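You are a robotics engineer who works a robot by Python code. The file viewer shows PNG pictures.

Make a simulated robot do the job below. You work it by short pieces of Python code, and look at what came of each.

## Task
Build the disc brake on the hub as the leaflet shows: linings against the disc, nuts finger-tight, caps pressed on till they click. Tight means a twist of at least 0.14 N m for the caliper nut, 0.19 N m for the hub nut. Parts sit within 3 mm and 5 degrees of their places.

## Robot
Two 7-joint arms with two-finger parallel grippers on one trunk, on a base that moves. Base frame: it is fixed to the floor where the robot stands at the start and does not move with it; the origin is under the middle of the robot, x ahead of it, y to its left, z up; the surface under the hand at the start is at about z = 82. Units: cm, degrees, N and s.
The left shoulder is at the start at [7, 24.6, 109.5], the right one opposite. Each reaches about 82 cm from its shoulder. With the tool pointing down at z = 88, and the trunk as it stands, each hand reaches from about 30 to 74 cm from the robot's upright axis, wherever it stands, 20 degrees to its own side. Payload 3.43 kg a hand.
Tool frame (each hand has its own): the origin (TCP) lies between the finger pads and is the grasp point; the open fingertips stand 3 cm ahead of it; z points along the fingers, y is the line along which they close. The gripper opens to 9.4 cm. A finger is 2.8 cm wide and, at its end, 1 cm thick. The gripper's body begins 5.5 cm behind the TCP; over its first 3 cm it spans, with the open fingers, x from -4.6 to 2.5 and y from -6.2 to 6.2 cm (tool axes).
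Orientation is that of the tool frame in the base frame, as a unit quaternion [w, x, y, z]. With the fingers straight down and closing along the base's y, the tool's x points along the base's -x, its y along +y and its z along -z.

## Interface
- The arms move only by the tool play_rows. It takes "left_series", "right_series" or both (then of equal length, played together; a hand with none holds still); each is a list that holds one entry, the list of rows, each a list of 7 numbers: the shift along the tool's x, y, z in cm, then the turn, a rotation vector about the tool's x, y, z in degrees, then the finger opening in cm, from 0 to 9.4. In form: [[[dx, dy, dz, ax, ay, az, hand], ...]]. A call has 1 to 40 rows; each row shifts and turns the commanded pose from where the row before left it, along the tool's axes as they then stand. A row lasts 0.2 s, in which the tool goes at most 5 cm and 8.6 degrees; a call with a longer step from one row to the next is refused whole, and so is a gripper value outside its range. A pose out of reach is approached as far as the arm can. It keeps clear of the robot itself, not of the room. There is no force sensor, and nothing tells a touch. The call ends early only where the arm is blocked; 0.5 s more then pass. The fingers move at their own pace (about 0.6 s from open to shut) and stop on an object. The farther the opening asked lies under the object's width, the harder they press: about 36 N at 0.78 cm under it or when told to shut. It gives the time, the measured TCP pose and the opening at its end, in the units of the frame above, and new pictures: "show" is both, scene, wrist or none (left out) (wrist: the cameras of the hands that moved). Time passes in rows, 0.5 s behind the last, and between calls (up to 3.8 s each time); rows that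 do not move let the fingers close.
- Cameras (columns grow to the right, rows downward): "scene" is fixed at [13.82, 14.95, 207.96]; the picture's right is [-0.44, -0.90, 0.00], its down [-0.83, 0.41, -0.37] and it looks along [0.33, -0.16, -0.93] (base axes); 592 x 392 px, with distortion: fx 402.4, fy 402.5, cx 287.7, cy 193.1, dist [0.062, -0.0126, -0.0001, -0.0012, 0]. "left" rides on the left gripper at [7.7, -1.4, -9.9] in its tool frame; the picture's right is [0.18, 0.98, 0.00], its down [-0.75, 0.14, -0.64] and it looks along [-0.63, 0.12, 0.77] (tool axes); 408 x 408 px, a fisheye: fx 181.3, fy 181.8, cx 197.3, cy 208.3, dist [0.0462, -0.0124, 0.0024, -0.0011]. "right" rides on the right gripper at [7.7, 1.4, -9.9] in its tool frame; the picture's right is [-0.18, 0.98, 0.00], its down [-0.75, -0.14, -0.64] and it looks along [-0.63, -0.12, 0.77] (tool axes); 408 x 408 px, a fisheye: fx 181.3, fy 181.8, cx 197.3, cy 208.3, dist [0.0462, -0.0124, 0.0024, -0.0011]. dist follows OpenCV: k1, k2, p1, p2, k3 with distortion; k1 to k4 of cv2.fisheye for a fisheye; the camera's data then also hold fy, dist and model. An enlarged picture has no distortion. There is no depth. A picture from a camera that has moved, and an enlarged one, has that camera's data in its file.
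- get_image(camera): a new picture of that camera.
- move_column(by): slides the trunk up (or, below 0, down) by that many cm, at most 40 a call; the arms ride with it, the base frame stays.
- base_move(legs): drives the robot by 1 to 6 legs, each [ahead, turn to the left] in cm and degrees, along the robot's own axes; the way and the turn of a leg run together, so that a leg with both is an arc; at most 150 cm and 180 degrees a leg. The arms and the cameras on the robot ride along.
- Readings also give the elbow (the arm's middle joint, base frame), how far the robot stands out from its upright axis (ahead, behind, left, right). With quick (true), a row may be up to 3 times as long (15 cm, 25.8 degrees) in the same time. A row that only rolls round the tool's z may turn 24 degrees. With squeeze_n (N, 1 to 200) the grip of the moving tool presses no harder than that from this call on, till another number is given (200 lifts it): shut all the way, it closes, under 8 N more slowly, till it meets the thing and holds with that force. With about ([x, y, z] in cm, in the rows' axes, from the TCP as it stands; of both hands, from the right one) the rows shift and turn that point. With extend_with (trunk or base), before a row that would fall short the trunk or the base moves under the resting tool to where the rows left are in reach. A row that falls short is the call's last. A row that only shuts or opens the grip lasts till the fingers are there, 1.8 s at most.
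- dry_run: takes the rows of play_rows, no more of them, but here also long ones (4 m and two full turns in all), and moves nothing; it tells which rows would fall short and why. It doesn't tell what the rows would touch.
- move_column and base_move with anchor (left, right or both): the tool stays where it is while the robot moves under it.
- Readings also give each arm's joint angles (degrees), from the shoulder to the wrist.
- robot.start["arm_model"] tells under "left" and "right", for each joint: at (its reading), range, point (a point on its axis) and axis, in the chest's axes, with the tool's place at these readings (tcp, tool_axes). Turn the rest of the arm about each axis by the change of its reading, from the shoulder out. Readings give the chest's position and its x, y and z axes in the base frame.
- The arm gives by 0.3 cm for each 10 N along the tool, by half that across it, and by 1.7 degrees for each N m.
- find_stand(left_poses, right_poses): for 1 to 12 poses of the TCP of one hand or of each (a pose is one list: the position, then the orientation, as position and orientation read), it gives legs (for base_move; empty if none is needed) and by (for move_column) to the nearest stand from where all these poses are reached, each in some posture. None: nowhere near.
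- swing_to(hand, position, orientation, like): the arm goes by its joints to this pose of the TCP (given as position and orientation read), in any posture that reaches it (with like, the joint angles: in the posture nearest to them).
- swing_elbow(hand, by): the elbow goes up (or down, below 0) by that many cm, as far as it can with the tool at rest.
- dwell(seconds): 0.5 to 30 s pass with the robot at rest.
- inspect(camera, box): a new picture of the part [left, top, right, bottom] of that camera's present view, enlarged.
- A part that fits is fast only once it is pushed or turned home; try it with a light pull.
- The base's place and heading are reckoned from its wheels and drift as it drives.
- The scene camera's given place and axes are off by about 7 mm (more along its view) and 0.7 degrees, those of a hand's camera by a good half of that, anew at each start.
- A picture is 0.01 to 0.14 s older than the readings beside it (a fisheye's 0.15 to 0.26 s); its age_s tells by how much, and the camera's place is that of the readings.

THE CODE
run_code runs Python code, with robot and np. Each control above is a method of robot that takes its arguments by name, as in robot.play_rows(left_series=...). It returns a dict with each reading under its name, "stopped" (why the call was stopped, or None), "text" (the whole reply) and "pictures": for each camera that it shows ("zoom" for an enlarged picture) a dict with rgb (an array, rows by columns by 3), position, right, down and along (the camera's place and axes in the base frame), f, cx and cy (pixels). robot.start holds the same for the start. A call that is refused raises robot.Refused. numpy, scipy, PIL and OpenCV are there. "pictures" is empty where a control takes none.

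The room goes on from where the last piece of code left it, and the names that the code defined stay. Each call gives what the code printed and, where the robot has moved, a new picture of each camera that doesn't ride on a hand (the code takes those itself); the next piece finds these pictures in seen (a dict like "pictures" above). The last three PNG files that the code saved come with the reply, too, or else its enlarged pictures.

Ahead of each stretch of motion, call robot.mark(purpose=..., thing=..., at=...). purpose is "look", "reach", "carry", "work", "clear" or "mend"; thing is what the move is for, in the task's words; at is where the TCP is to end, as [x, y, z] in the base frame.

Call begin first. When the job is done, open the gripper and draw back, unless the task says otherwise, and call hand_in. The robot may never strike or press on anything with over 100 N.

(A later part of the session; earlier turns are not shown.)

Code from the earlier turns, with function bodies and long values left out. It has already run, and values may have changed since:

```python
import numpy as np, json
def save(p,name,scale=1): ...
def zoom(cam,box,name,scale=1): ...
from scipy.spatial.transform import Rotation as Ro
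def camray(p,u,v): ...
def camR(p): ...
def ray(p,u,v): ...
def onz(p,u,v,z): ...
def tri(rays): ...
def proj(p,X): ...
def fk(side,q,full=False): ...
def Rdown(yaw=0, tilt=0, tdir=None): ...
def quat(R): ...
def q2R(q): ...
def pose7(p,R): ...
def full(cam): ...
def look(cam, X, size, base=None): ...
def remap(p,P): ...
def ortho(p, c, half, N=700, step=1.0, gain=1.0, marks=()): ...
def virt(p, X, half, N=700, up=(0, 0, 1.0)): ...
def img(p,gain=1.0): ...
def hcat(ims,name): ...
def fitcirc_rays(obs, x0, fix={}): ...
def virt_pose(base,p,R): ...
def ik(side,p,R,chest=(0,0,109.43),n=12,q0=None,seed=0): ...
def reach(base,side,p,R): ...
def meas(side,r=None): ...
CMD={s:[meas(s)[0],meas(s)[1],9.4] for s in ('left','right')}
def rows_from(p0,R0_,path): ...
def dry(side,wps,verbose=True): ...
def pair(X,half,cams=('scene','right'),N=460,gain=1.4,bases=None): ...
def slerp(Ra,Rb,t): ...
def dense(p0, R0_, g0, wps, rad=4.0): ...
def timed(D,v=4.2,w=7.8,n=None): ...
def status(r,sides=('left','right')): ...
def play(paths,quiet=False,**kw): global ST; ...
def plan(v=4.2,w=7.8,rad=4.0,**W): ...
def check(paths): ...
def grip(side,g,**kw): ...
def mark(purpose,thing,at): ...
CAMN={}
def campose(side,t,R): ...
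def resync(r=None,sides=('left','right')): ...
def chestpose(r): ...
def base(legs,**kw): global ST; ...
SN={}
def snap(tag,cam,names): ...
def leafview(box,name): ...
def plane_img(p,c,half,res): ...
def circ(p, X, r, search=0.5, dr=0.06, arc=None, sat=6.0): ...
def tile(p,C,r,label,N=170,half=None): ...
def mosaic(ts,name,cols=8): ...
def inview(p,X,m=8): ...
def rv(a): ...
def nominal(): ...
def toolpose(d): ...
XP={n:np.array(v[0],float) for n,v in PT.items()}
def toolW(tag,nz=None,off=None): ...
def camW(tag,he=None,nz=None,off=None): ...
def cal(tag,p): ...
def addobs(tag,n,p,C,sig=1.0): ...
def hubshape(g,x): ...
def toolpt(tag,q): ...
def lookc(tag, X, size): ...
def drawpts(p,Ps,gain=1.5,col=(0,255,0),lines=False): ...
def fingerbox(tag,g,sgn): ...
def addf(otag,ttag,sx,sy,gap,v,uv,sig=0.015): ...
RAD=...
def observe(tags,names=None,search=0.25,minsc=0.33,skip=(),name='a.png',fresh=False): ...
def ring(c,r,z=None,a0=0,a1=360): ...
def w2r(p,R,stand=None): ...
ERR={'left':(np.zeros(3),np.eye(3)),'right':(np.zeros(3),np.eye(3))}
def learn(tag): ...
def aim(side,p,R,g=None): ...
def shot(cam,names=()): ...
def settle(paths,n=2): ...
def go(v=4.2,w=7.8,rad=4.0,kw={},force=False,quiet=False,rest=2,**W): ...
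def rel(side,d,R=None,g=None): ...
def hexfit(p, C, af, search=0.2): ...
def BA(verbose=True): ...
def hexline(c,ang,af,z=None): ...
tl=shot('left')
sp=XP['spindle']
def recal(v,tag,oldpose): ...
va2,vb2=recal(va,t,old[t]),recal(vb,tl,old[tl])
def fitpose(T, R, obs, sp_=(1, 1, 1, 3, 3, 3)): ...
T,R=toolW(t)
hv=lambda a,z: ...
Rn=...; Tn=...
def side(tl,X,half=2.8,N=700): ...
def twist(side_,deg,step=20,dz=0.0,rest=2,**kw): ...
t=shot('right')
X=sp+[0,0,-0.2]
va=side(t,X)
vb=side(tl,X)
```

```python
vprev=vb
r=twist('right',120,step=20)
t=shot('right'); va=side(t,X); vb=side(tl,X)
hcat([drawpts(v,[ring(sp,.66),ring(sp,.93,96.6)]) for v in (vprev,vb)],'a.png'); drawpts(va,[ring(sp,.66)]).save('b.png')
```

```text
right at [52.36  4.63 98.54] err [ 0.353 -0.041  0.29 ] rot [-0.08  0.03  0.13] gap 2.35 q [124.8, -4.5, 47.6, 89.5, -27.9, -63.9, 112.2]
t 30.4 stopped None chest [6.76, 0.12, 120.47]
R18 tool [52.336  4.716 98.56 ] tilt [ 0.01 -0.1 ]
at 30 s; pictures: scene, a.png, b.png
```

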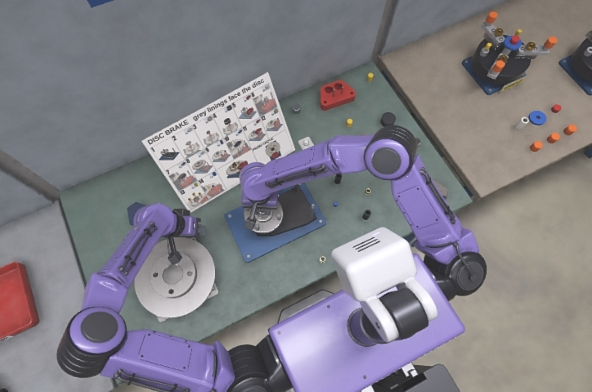

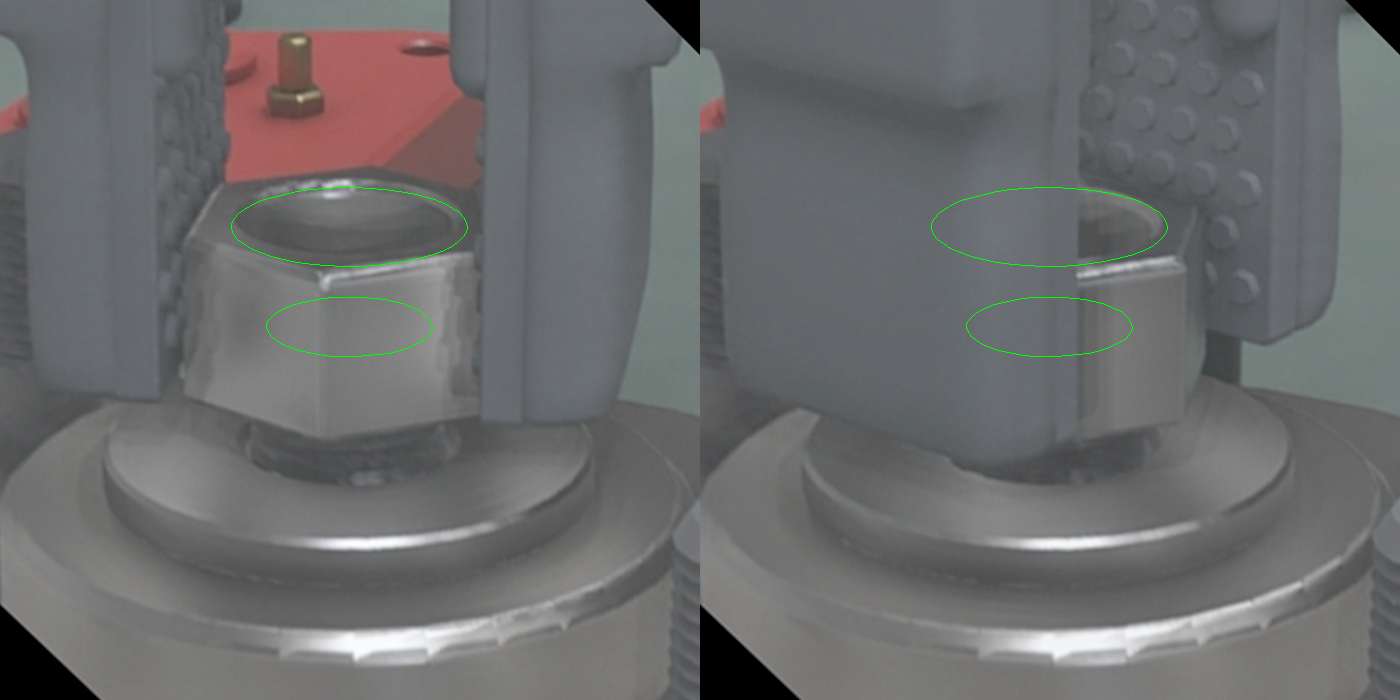

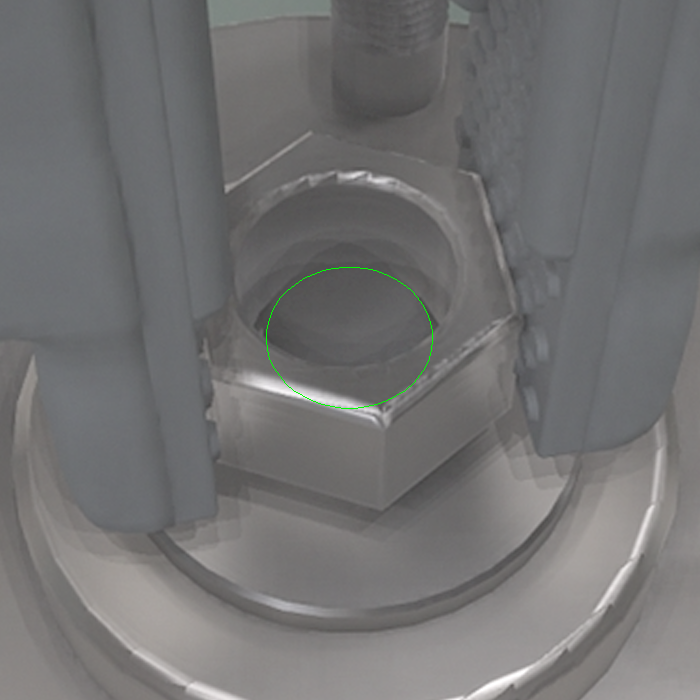

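```python
def rollpath(side_,deg,g,step=23.5,dz=0.0,start=None):
    n=int(np.ceil(abs(deg)/step)); p,R,_=start or CMD[side_]
    return [(p+np.array([0,0,dz])*(i+1)/n,R@rv([0,0,deg*(i+1)/n]),g) for i in range(n)]
pa=rollpath('right',60,0); pa+=[(pa[-1][0],pa[-1][1],3.7)]; pa+=rollpath('right',-360,3.7,start=pa[-1])
print(check({'right':pa})['text'])
r=play({'right':settle({'right':pa},1)['right']})
t=shot('right'); va=side(t,X); vb=side(tl,X)
hcat([drawpts(v,[ring(sp,.66),ring(sp,.93,96.6)]) for v in (va,vb)],'a.png')
```

```text
every row is in reach
right at [52.1   4.7  98.35] err [0.093 0.029 0.1  ] rot [ 0.06  0.27 -0.07] gap 3.73 q [81.1, 11.3, 94.7, 89.7, -61.2, -113.7, -154.9]
t 35.3 stopped None chest [6.62, 0.08, 120.2]
R19 tool [52.239  4.709 98.312] tilt [-0.13 -0.  ]
at 35 s; pictures: scene, a.png
```

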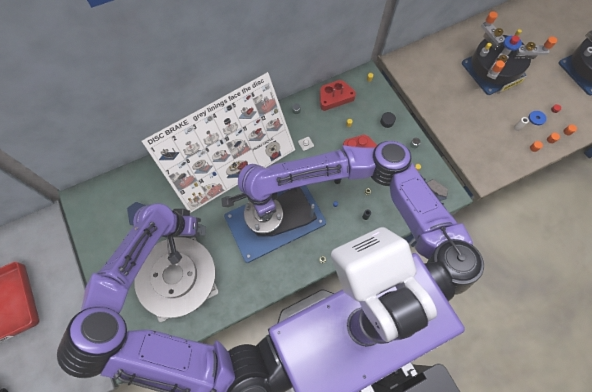

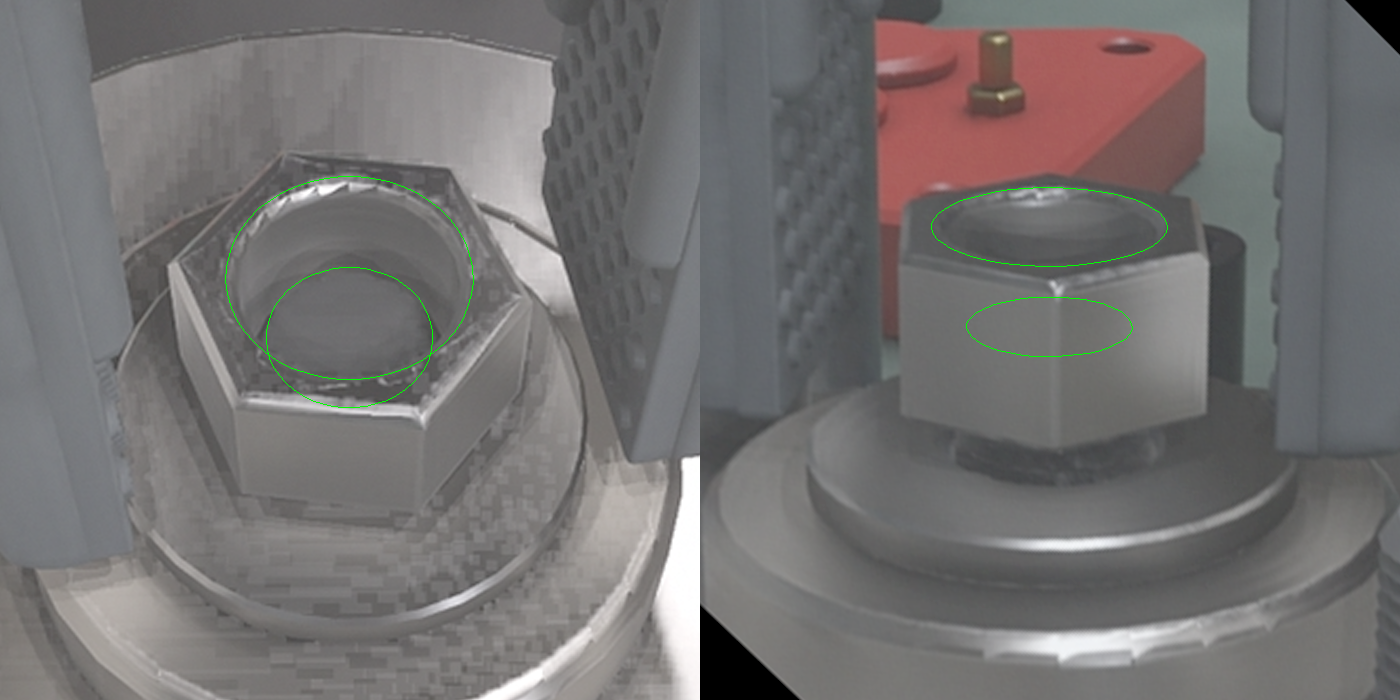

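```python
def stroke(side_,deg,dz,step=23.5,g=0.0):
    p,R,_=CMD[side_]; pa=[(p,R,g)]; pa+=rollpath(side_,deg,g,step,dz,start=pa[-1]); return pa
pa=stroke('right',360,-0.17)
try: r=play(settle({'right':pa},2))
except robot.Refused as e:
    print('refused',e); r=play(settle({'right':stroke('right',360,0)},2))
t=shot('right'); va=side(t,X); vb=side(tl,X)
hcat([drawpts(v,[ring(sp,.66),ring(sp,.93,96.6)]) for v in (va,vb)],'a.png')
```

```text
right at [52.31  4.71 98.19] err [0.303 0.039 0.11 ] rot [ 0.14  0.19 -0.07] gap 2.36 q [132.9, -13.6, 37.9, 89.6, -10.9, -55.8, 158.6]
t 39.5 stopped None chest [6.58, -0.01, 120.49]
R20 tool [52.257  4.697 98.219] tilt [-0.14  0.07]
at 40 s; pictures: scene, a.png
```

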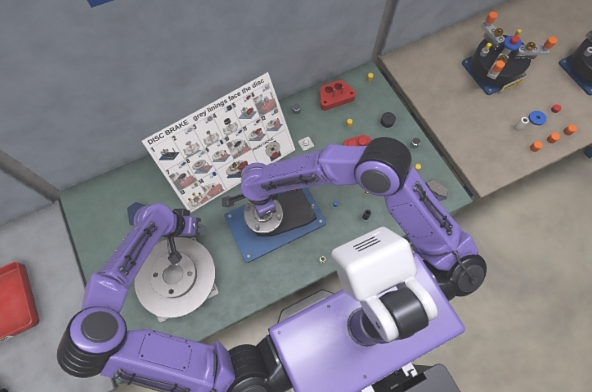

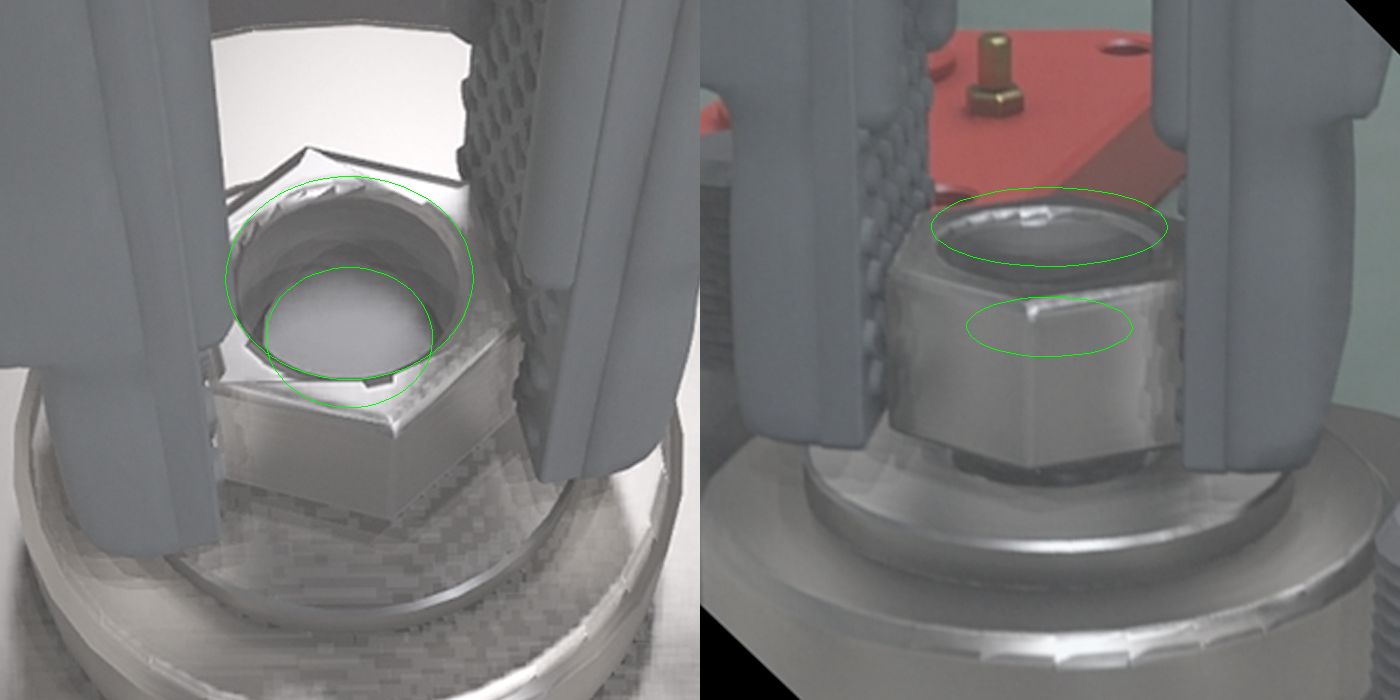

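```python
def unwind(side_,deg,gopen,dz):
    p,R,_=CMD[side_]; pa=[(p,R,gopen)]; pa+=rollpath(side_,-deg,gopen,23.5,dz,start=pa[-1]); pa+=[pa[-1]]; return pa
r=play({'right':unwind('right',360,3.7,0.15)},quiet=True)
r=play(settle({'right':stroke('right',360,-0.2)},2))
t=shot('right'); va=side(t,X); vb=side(tl,X)
hcat([drawpts(v,[ring(sp,.66),ring(sp,.93,96.6)]) for v in (va,vb)],'a.png')
```

```text
right at [52.35  4.66 98.31] err [ 0.343 -0.011  0.28 ] rot [ 0.06 -0.05 -0.07] gap 2.32 q [132.7, -13.2, 38.3, 89.8, -12.0, -55.9, 159.4]
t 48.1 stopped None chest [6.61, -0.02, 120.53]
R21 tool [52.282  4.673 98.22 ] tilt [0.1  0.07]
at 48 s; pictures: scene, a.png
```

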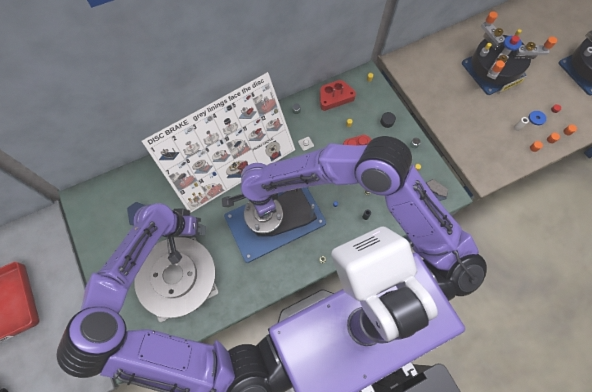

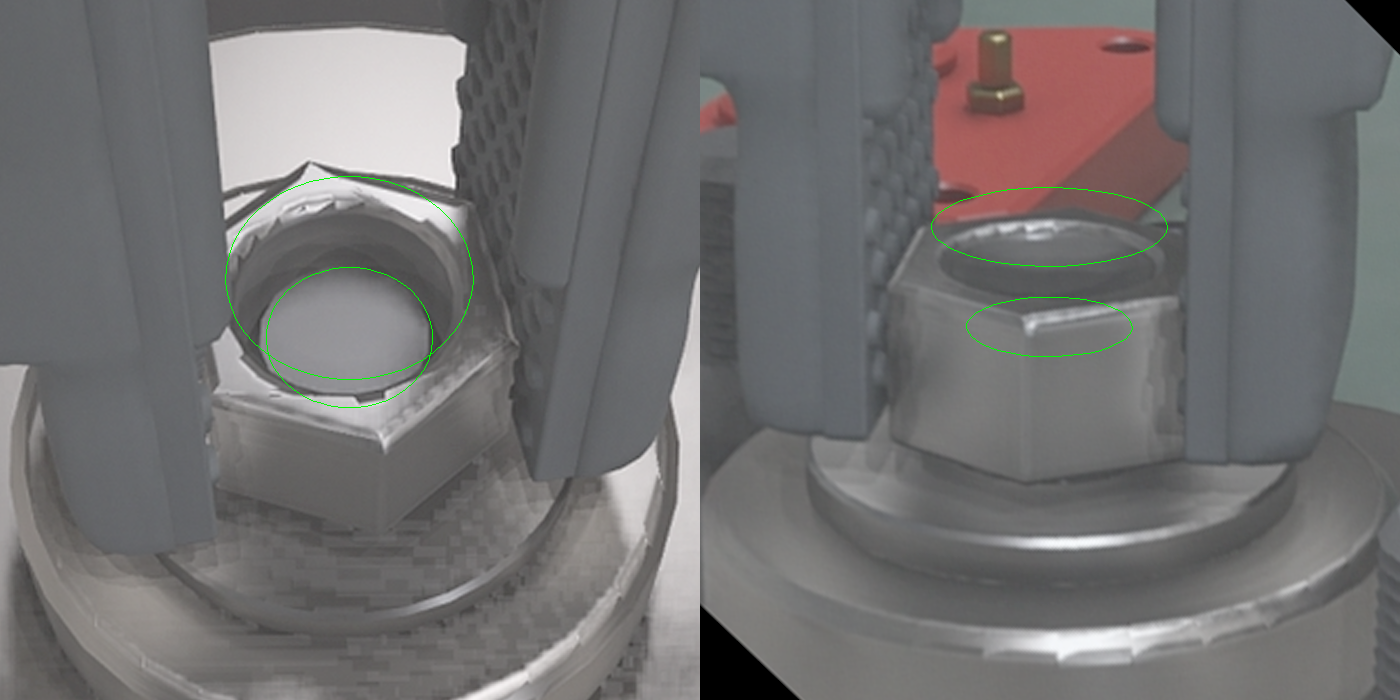

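```python
r=play({'right':unwind('right',360,3.7,0.12)},quiet=True)
r=play(settle({'right':stroke('right',345,-0.14)},2))
t=shot('right'); va=side(t,X); vb=side(tl,X)
hcat([drawpts(v,[ring(sp,.66),ring(sp,.93,96.6)]) for v in (va,vb)],'a.png')
```

```text
right at [52.29  4.6  98.18] err [ 0.283 -0.071  0.17 ] rot [ 0.06  0.11 -0.12] gap 2.32 q [130.2, -10.2, 41.1, 89.7, -17.6, -57.8, 148.7]
t 56.4 stopped None chest [6.57, -0.0, 120.47]
R22 tool [52.262  4.669 98.216] tilt [0.05 0.03]
at 56 s; pictures: scene, a.png
```

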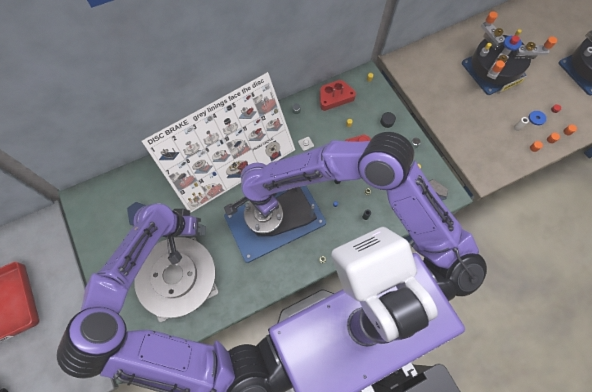

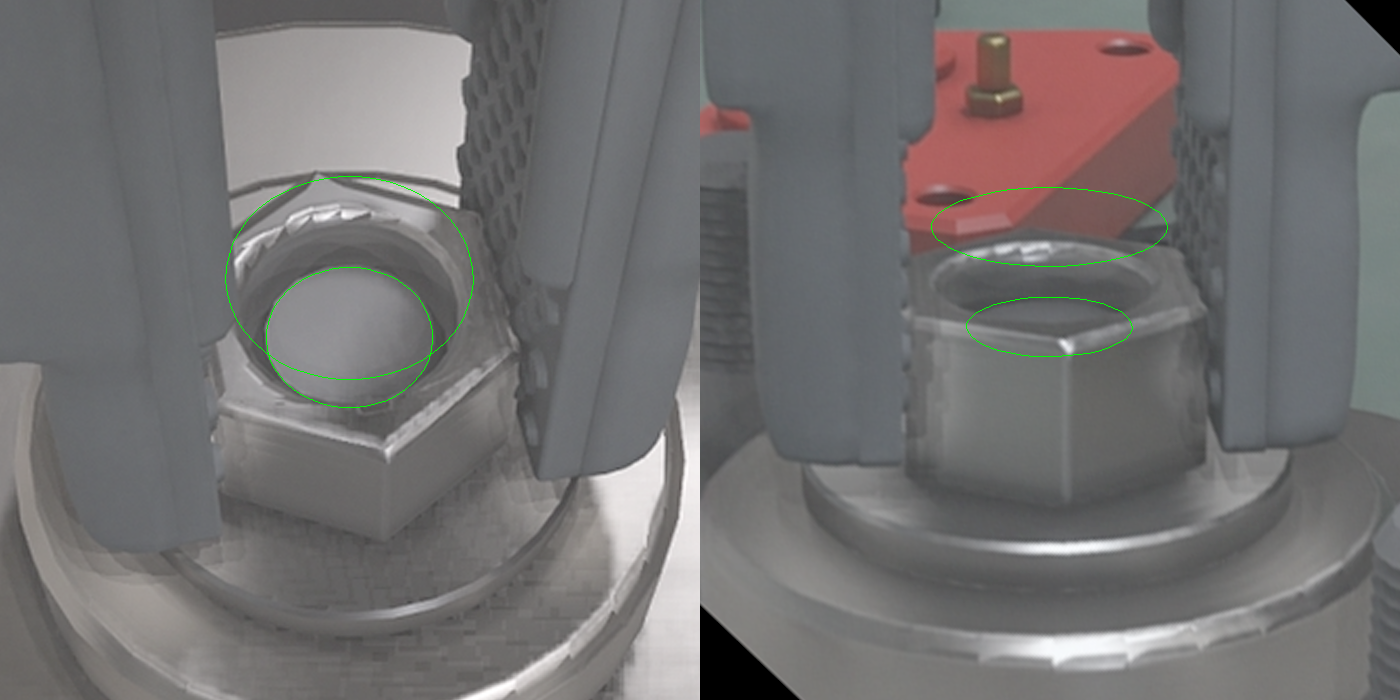

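```python
def lag(side_,r):
    # wrist lag behind the command in a clockwise twist, from the reading and the camera's place
    R1=meas(side_,r)[1]; c=full(side_); R2=camR(c)@CAMN[side_][1].T
    return [round(float(np.degrees(Ro.from_matrix(Q@CMD[side_][1].T).as_rotvec())[2]),2) for Q in (R1,R2)]
def tighten(side_,steps,g0,thr=0.45):
    for i,d in enumerate(steps):
        r=play(settle({side_:rollpath(side_,d,0.0,15)},0),quiet=True); l=lag(side_,r); gp=r[side_+'_finger_gap']
        print(i,d,'lag',l,'gap',gp,'q7',r[side_+'_joint angles'][6],r['stopped'])
        if np.mean(l)>thr or gp>g0+0.07 or r['stopped']: return True
    return False
r=play({'right':unwind('right',240,3.7,0.0)},quiet=True)
r=grip('right',0); g0=r['right_finger_gap']; print(lag('right',r))
tighten('right',[45,30,20,20,20,20,20,20],g0)
r=robot.dwell(seconds=0.5); ST=r; print(lag('right',r),r['right_finger_gap'])
t=shot('right'); va=side(t,X); vb=side(tl,X)
hcat([drawpts(v,[ring(sp,.66)]) for v in (va,vb)],'a.png')
```

```text
right at [52.31  4.58 98.16] err [ 0.303 -0.091  0.15 ] rot [ 0.14 -0.13  0.11] gap 2.34 q [94.5, 10.9, 80.8, 89.8, -55.8, -97.9, -56.9]
t 60.3 stopped None chest [6.68, -0.02, 120.0]
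[0.11, -0.03]
0 45 lag [0.18, 0.17] gap 2.34 q7 -16.0 None
1 30 lag [1.23, 1.25] gap 2.37 q7 10.1 None
[0.98, 1.02] 2.37
R23 tool [52.31   4.696 98.218] tilt [ 0.12 -0.07]
at 63 s; pictures: scene, a.png
```

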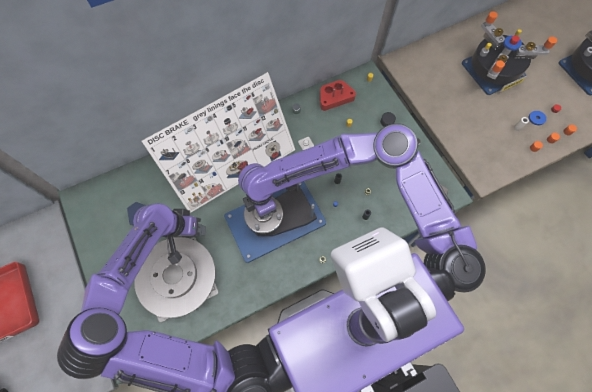

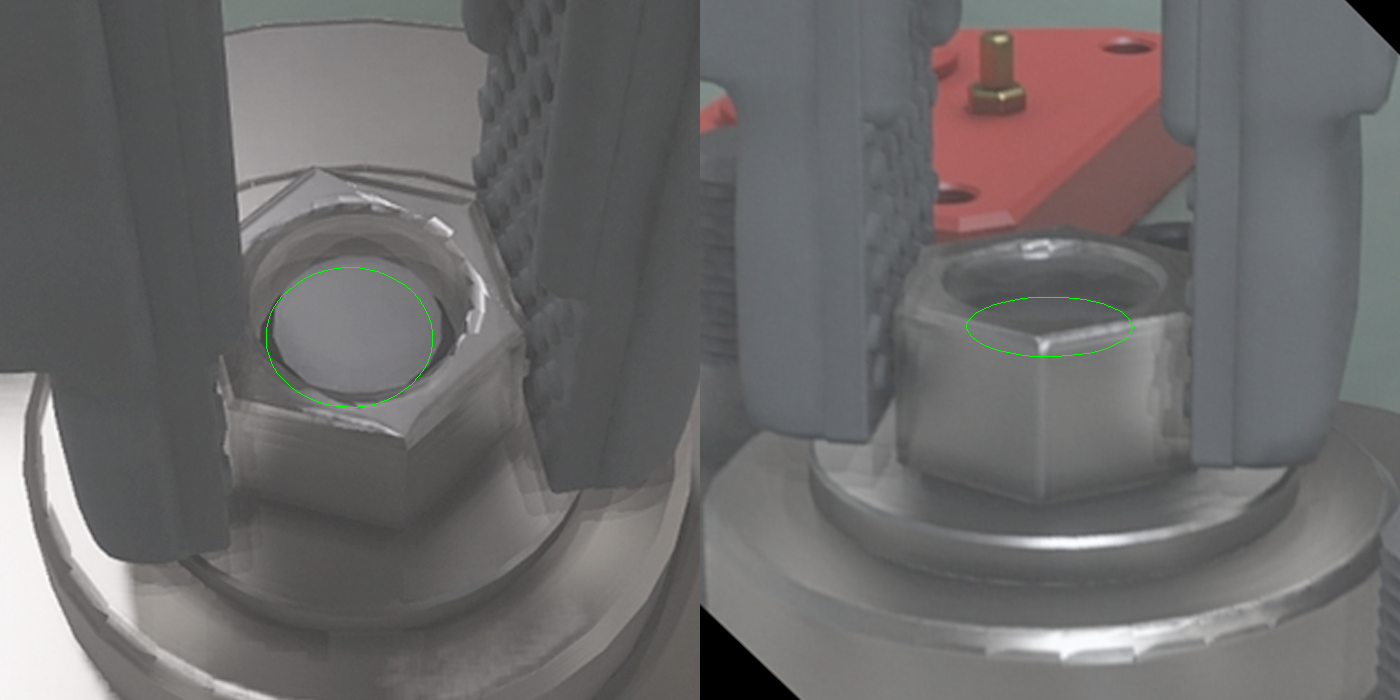

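```python
tsn=shot('scene'); SC=tsn
G={'dust':((67.7,-51.2,84.55),4),'cal_lo':((85,-39.8,85.7),8),'pist1':((85.6,-23.8,84.6),3),'pist2':((55,-54.8,84.6),3),'padR':((37.7,-50.4,83),5.5),'padL':((73.3,40,83.3),5.5),'cal_up':((62,-36.2,84.5),8),'yel1':((86.2,-54.6,84.6),3),'yel2':((72.7,-38.1,84.6),3),'yel4':((46.8,-50,84.6),3),'nut1':((33.7,-6.3,83.1),2.5),'nut2':((47.1,-31,83.1),2.5)}
ZS={k:lookc(SC,c,h*1.35) for k,(c,h) in G.items()}
mosaic([ortho(ZS[k],G[k][0],G[k][1],380,gain=1.5) for k in G if k not in('cal_lo','cal_up','padR','padL')],'a.png',4)
mosaic([ortho(ZS[k],G[k][0],G[k][1],760,gain=1.5) for k in ('cal_lo','cal_up')],'b.png',2)
mosaic([ortho(ZS[k],G[k][0],G[k][1],760,gain=1.8) for k in ('padR','padL')],'c.png',2)
```

```text
at 63 s; pictures: a.png, b.png, c.png
```

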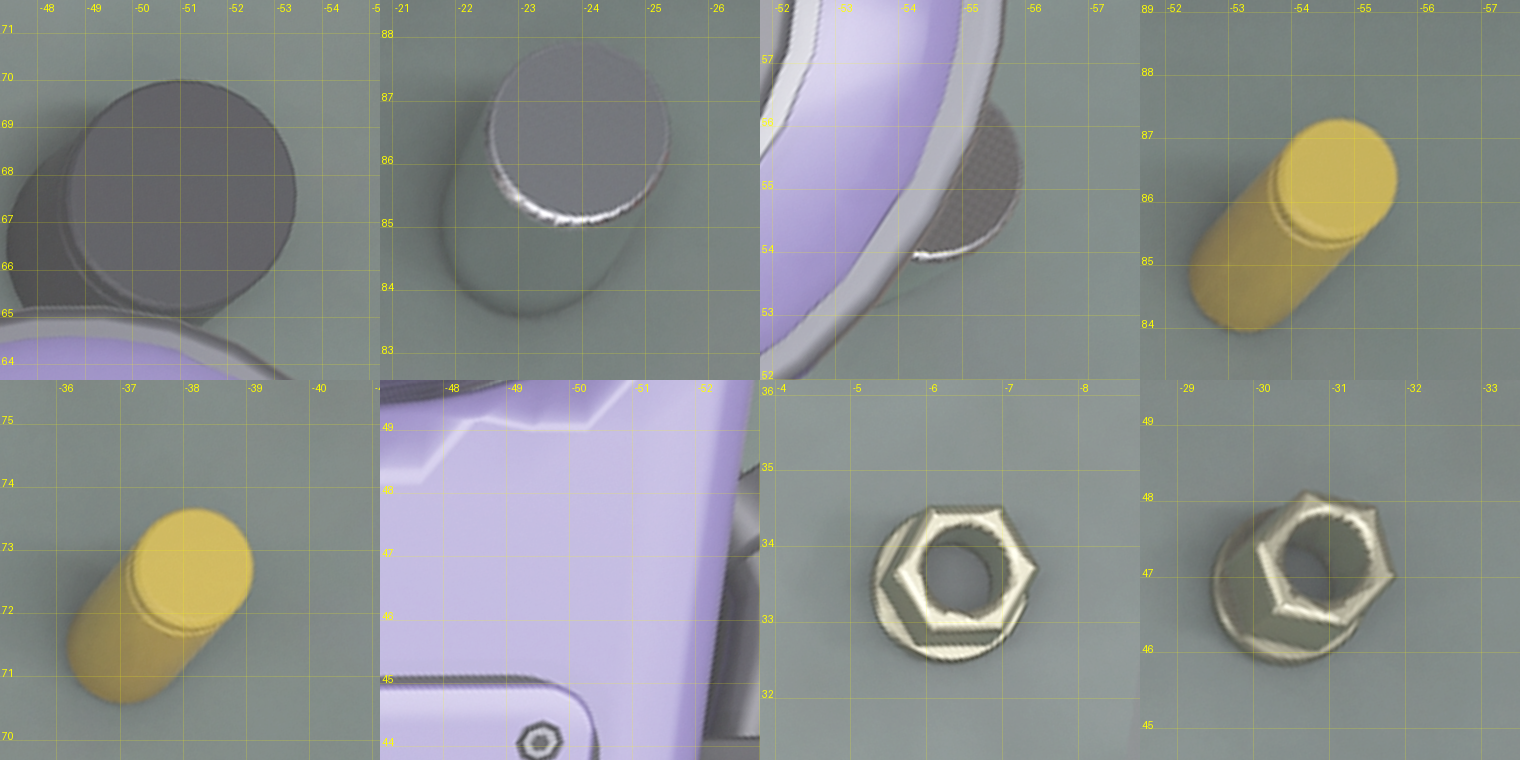

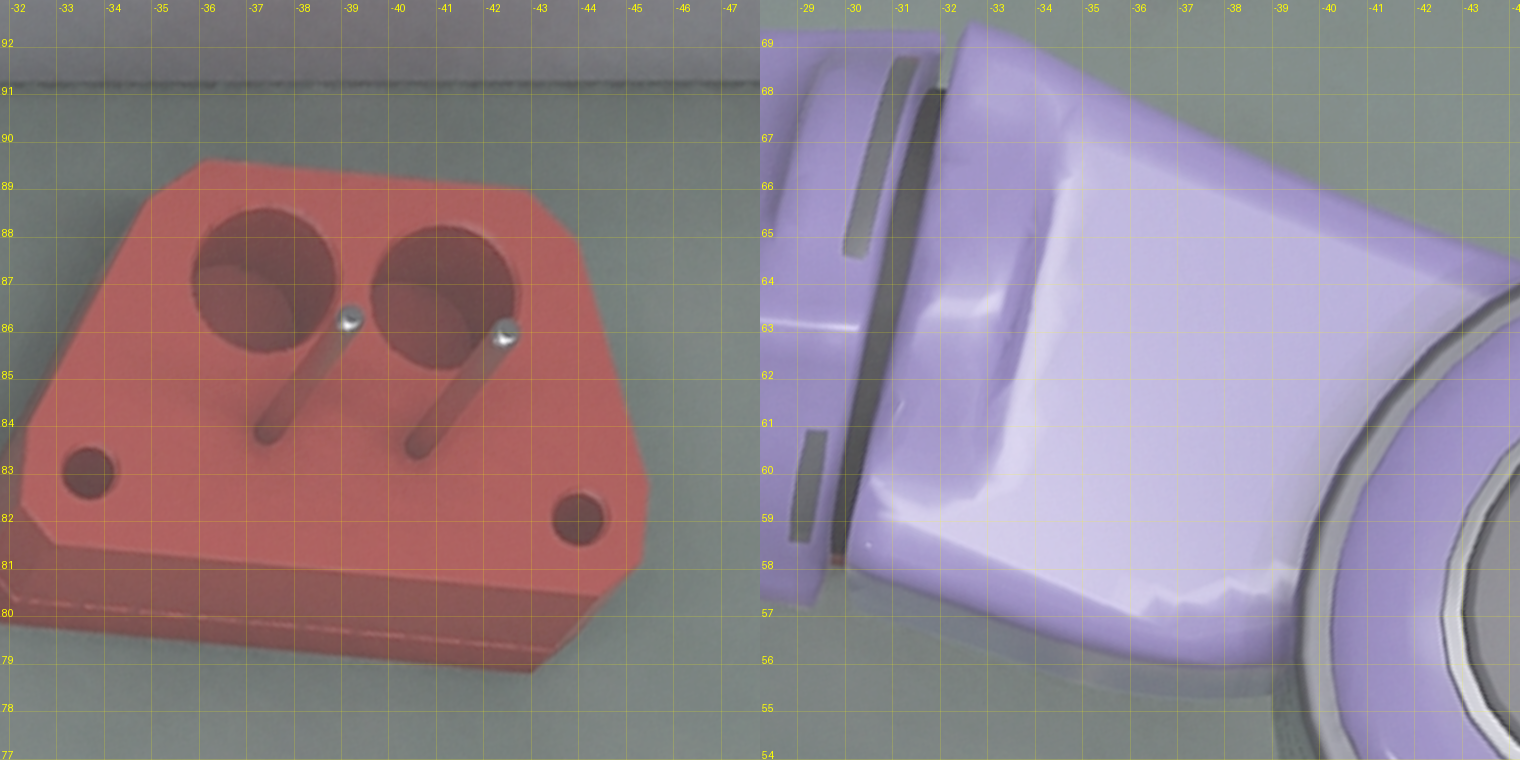

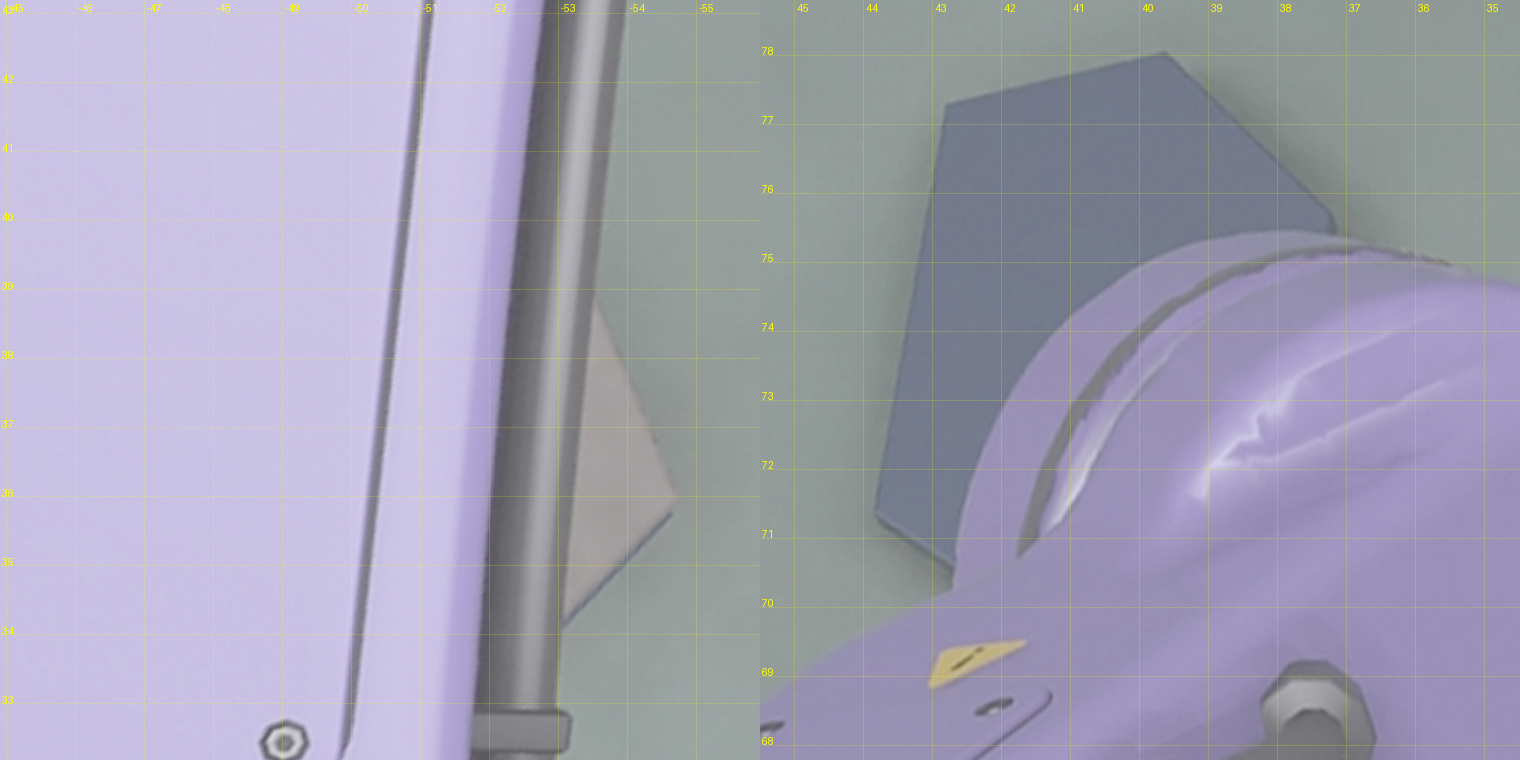

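```python
C,rr,sc=circ(ZS['dust'],(67.6,-51.05,84.55),2.4,search=0.3); print(C,rr,sc)
XP['dust']=C; RAD['dust']=rr; SN[SC]['z_dust']=ZS['dust']; addobs(SC,'dust',ZS['dust'],C,3)
for k,c,r_ in (('pist1',(86.45,-23.95,84.5),1.38),('yel1',(86.35,-54.75,84.6),.94),('yel2',(72.7,-38.15,84.6),.94)):
    C,rr,sc=circ(ZS[k],c,r_,search=0.3); print(k,C,rr,sc); XP[k]=C; RAD[k]=r_; SN[SC]['z_'+k]=ZS[k]; addobs(SC,k,ZS[k],C,2)
du=XP['dust']; ERR['right']=(np.array([.15,.0,-0.05]),rv([.25,.15,-.03]))
Wd=[rel('right',(0,0,4.5),g=4.0),aim('right',(60,-25,103),Rdown(30),6.6),aim('right',(du[0]-1.0,du[1]+.5,90.5),Rdown(0))]
print(check(plan(right=Wd+[aim('right',(du[0],du[1],86.0),Rdown(0))],rad=[2.2,12,1]))['text'])
```

```text
[ 67.594 -51.021  84.55 ] 2.4353323233088497 0.6005069017410278
pist1 [ 86.57  -23.976  84.5  ] 1.4207219128567619 0.4956895411014557
yel1 [ 86.369 -54.716  84.6  ] 0.9443496618621136 0.7537221312522888
yel2 [ 72.721 -38.153  84.6  ] 0.9409091980140252 0.7583931088447571
every row is in reach
at 63 s; pictures: scene
```

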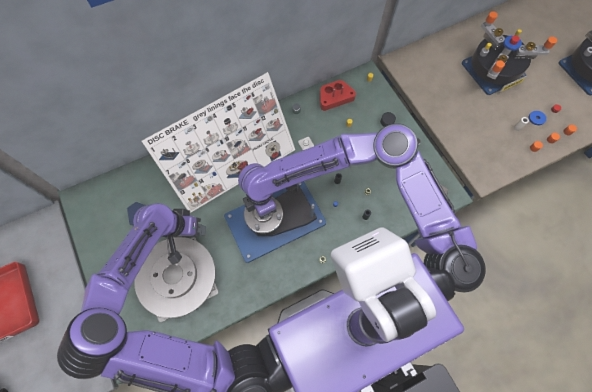

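```python
mark('clear','hub nut',[sp[0],sp[1],102])
r=grip('right',4.0,quiet=True)
mark('reach','dust cap',[du[0],du[1],86.0])
r=go(right=Wd,rad=[2.2,12],rest=3)
t=shot('right'); learn(t)
observe([t],['dust','yel2','yel1'],fresh=True,search=0.5,name='b.png')
save(SN[t]['full'],'r.png',2)
X=sp+[0,0,-0.2]; vb=side(tl,X); va=side(t,du-[0,0,1],3.6)
hcat([drawpts(va,[ring(du,2.44),ring(du,2.44,82)]),drawpts(vb,[ring(sp,.66)])],'a.png')
```

```text
right at [ 66.55 -50.53  90.7 ] err [ 0.106 -0.009  0.15 ] rot [ 0.25 -0.08 -0.03] gap 6.58 q [96.2, 46.1, 50.3, 45.9, -37.7, -81.2, 15.9]
t 67.7 stopped None chest [6.74, -0.03, 119.98]
R25 tool [ 66.571 -50.483  90.692] tilt [ 0.22 -0.07]
track err right [0.127 0.038 0.142] [ 0.178 -0.071 -0.064]
at 68 s; pictures: scene, b.png, r.png, a.png
```

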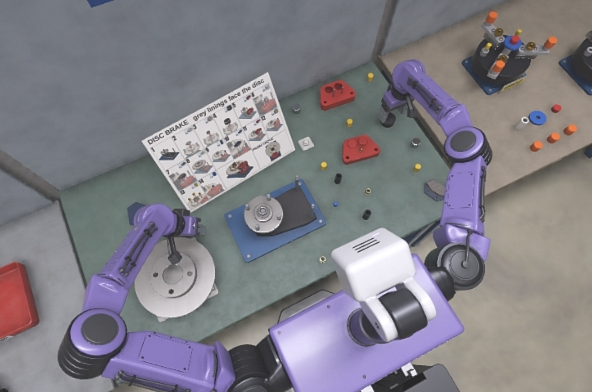

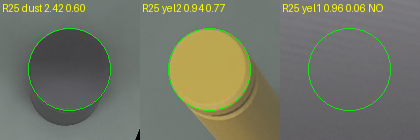

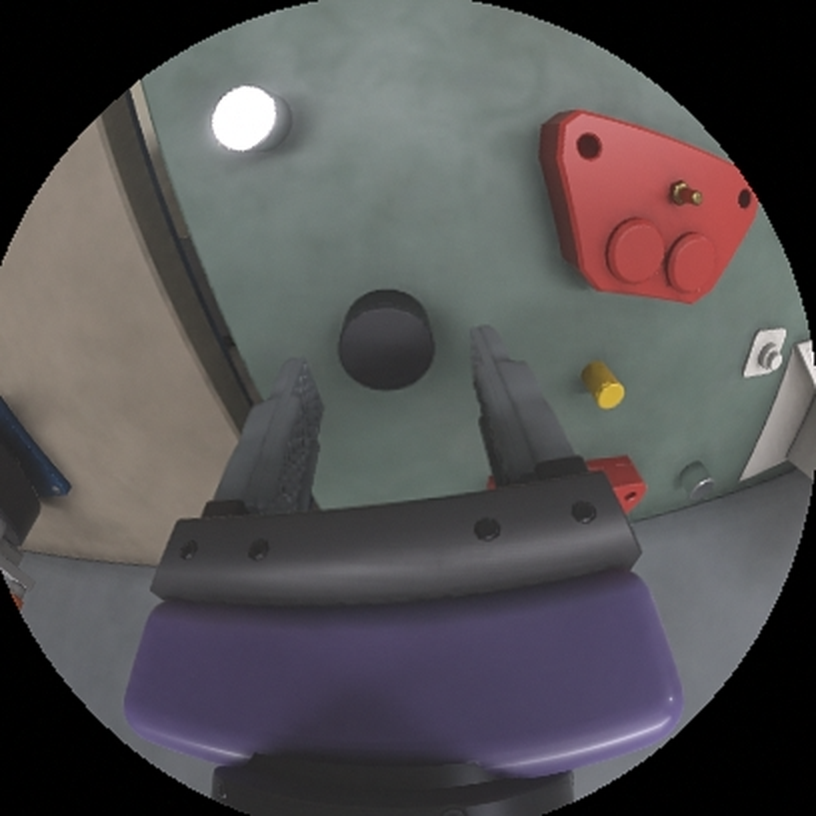

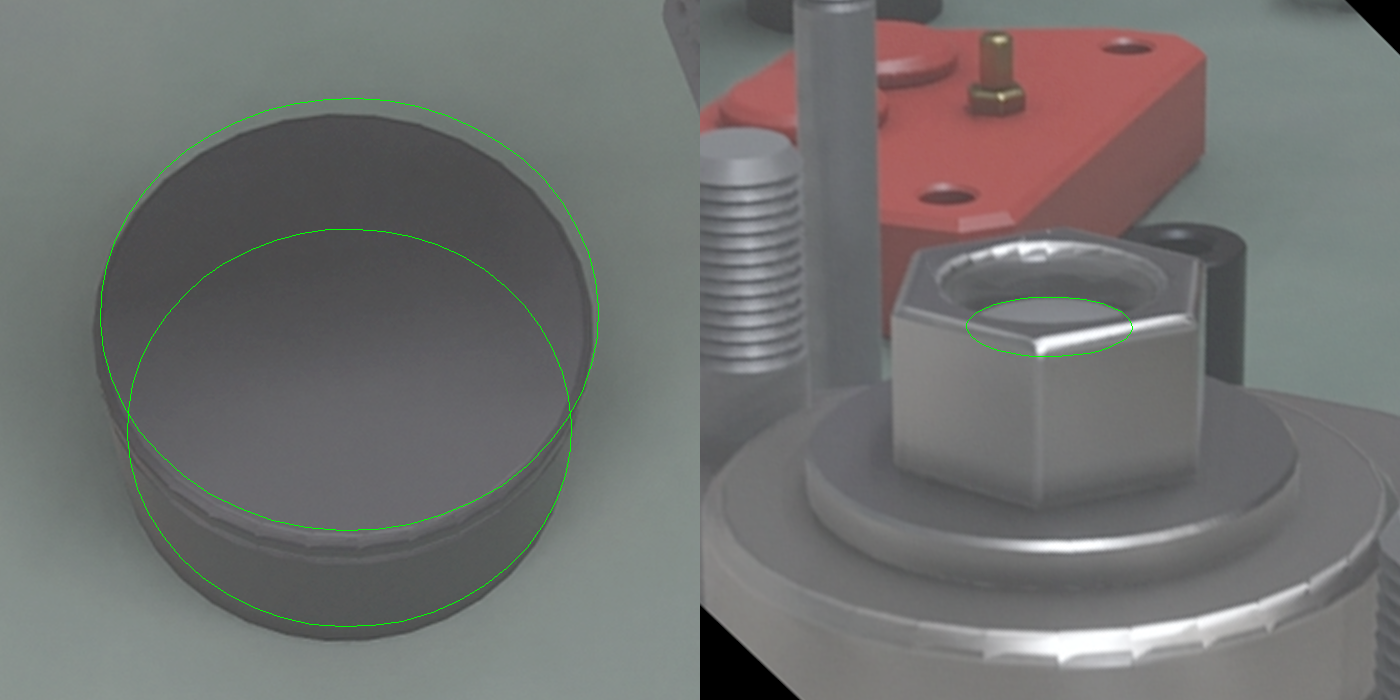

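```python
SC=shot('scene'); ZS={k:lookc(SC,c,h*1.35) for k,(c,h) in G.items()}
pf=cal(t,'full')
XP['uA']=onz(pf,588/2-.25,145/2-.25,84.5); XP['uB']=onz(pf,745/2-.25,198/2-.25,84.5); XP['pist2']=onz(pf,245/2-.25,118/2-.25,84.5); RAD.update(uA=.57,uB=.57,pist2=1.42)
print(XP['uA'],XP['uB'],XP['pist2'])
observe([t],['uA','pist2'],fresh=True,search=0.4,name='b.png')
observe([SC],['uA','uB','pist2'],fresh=True,search=0.6,name='c.png')
observe([tl],['uA','uB'],fresh=True,search=0.9,name='d.png')
def heights(g,x): return np.r_[(g('yel1')[2]-g('yel3')[2])/.02,(g('yel2')[2]-g('yel3')[2])/.02,(g('pist1')[2]-g('pist2')[2])/.02,(g('uA')[2]-g('uB')[2])/.02,(g('h1')[2]-g('h3')[2])/.02,(g('h2')[2]-g('h3')[2])/.02,(g('h4')[2]-g('h3')[2])/.02,(g('dust')[2]-84.55)/.1,(g('pist2')[2]-84.5)/.2,(g('uA')[2]-84.5)/.3]
EXTRA=[hubshape,heights]
BA(1)
for k in ('dust','yel1','yel2','yel3','pist1','pist2','uA','uB','spindle','cN','cF'): print(k,XP[k])
mosaic([ortho(ZS[k],G[k][0],G[k][1],500,gain=1.7) for k in ('cal_up','padR','yel4')],'a.png',3)
```

```text
[ 58.612 -40.534  84.5  ] [ 60.418 -30.252  84.5  ] [ 55.207 -54.327  84.5  ]
left [ 0.04  -0.286 -0.431 -0.27   0.687 -0.056] +- [0.04 0.03 0.07 0.08 0.08 0.07]
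right [ 0.18   0.085  0.097 -0.375  0.411  0.133] +- [0.03 0.02 0.05 0.07 0.08 0.06]
scene [-0.449 -0.158  0.078  0.318 -0.434 -0.154] +- [0.17 0.17 0.14 0.07 0.08 0.05]
OFF {0: array([ 0.065, -0.008,  0.002]), 1: array([0., 0., 0.]), 9: array([ 0.368, -0.053,  0.003])} cost 48.4 n 101 med 0.005 fing [1.357 0.095 2.984] [1.  1.  0.9 0.5 0.8 1.  0.3]
big []
dust [ 67.495 -50.982  84.535]
yel1 [ 86.279 -54.688  84.575]
yel2 [ 72.647 -38.123  84.576]
yel3 [ 61.813 -21.873  84.575]
pist1 [ 86.395 -23.915  84.676]
pist2 [ 55.273 -54.398  84.676]
uA [ 58.767 -40.549  84.464]
uB [ 60.56  -30.305  84.463]
spindle [52.24   4.74  95.736]
cN [47.032 -9.26  96.096]
cF [57.43  -9.268 96.096]
at 68 s; pictures: c.png, d.png, a.png
```

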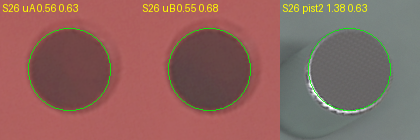

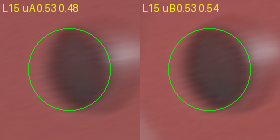

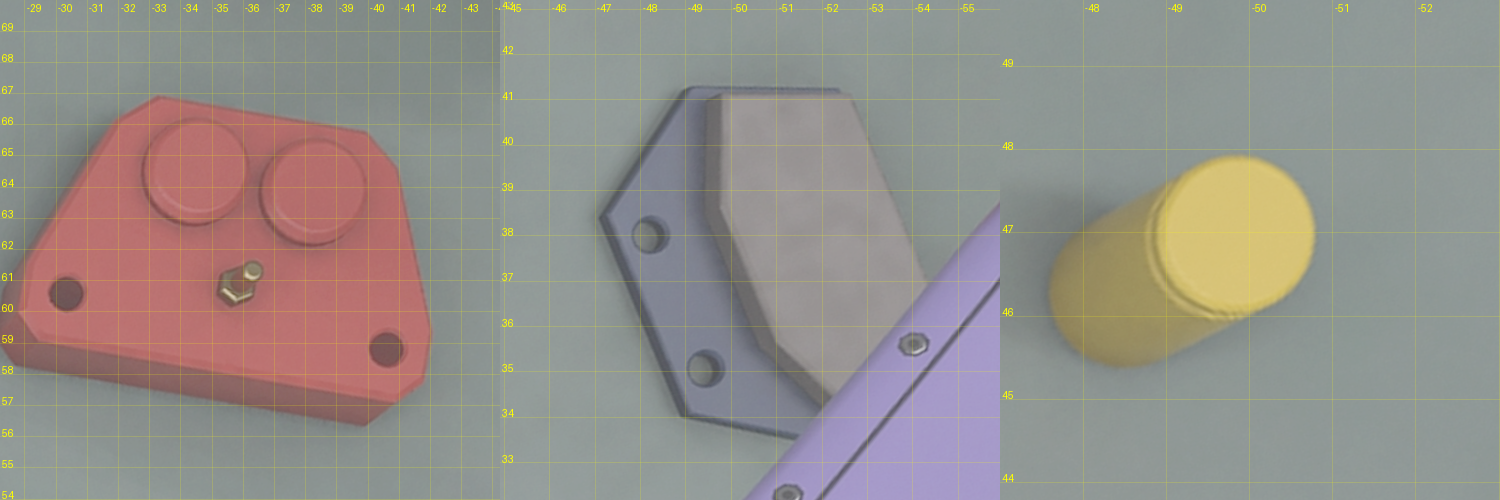

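```python
learn(t); du=XP['dust']; sp=XP['spindle']
r=go(right=[aim('right',(du[0],du[1],87.8),Rdown(0)),aim('right',(du[0],du[1],85.9),Rdown(0))],v=2.2,rad=1,rest=0)
r=grip('right',0)
tgt=np.array([sp[0],sp[1],96.05+0.7+3.9])
mark('carry','dust cap',[sp[0],sp[1],98.2])
ERR['right']=(np.array([.22,.02,0.1]),rv([.1,.12,-.07]))
r=go(right=[rel('right',(-0.5,0.2,5)),aim('right',(60,-27,103),Rdown(0)),aim('right',tgt+[0,0,2.5],Rdown(0)),aim('right',tgt,Rdown(0))],rad=[2.5,10,1.2],rest=3)
t=shot('right'); tl=shot('left')
observe([t],['wNL','wNR'],fresh=True,search=0.35,name='b.png')
observe([tl],['wNL','wFL','h2','h3','cN'],fresh=True,search=0.3,name='c.png')
BA(1); learn(t); sp=XP['spindle']; T,R=toolW(t); print(T,sp)
X=sp+[0,0,1.2]; va=side(t,X,4); vb=side(tl,X,4)
cb=T+R@[0,0,3.9]
hcat([drawpts(v,[ring(sp,2.0,94.7),ring(sp,2.85,94.25),ring(cb,2.45),ring(cb,2.45,cb[2]+2.5)]) for v in (va,vb)],'a.png')
```

```text
track err right [ 0.173 -0.013  0.153] [ 0.165 -0.089 -0.051]
right at [ 67.68 -51.    85.91] err [ 0.359 -0.031  0.163] rot [ 0.28 -0.2  -0.17] gap 6.58 q [84.8, 38.2, 52.7, 29.2, -32.1, -80.1, 8.1]
t 69.0 stopped None chest [6.76, -0.04, 119.98]
right at [ 67.7 -51.   85.9] err [ 0.379 -0.031  0.153] rot [ 0.28 -0.2  -0.17] gap 4.79 q [84.6, 38.0, 52.8, 28.8, -31.9, -80.2, 8.0]
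t 69.9 stopped None chest [6.74, -0.04, 119.98]
right at [ 52.35   4.78 100.85] err [0.33 0.06 0.3 ] rot [ 0.21  0.01 -0.18] gap 4.79 q [119.3, 2.8, 58.2, 89.7, -35.8, -75.5, 91.8]
t 74.3 stopped None chest [6.74, -0.0, 120.02]
R27 tool [ 52.376   4.805 100.81 ] tilt [0.05 0.04]
L28 tool [55.153 24.479 96.871] tilt [ -0.02 -20.06]
left [ 0.039 -0.285 -0.432 -0.26   0.685 -0.078] +- [0.03 0.02 0.07 0.07 0.08 0.07]
right [ 0.18   0.081  0.1   -0.378  0.405  0.117] +- [0.03 0.02 0.05 0.07 0.08 0.06]
scene [-0.456 -0.164  0.097  0.322 -0.433 -0.146] +- [0.17 0.16 0.13 0.07 0.08 0.05]
OFF {0: array([ 0.061, -0.001, -0.009]), 1: array([0., 0., 0.]), 9: array([ 0.363, -0.048, -0.005])} cost 50.8 n 108 med 0.005 fing [1.357 0.095 2.983] [1.  1.  0.8 0.4 0.8 1.  0.4]
big []
track err right [0.339 0.055 0.209] [ 0.128  0.066 -0.145]
[ 52.359   4.775 100.759] [52.234  4.746 95.745]
at 74 s; pictures: scene, b.png, c.png, a.png
```

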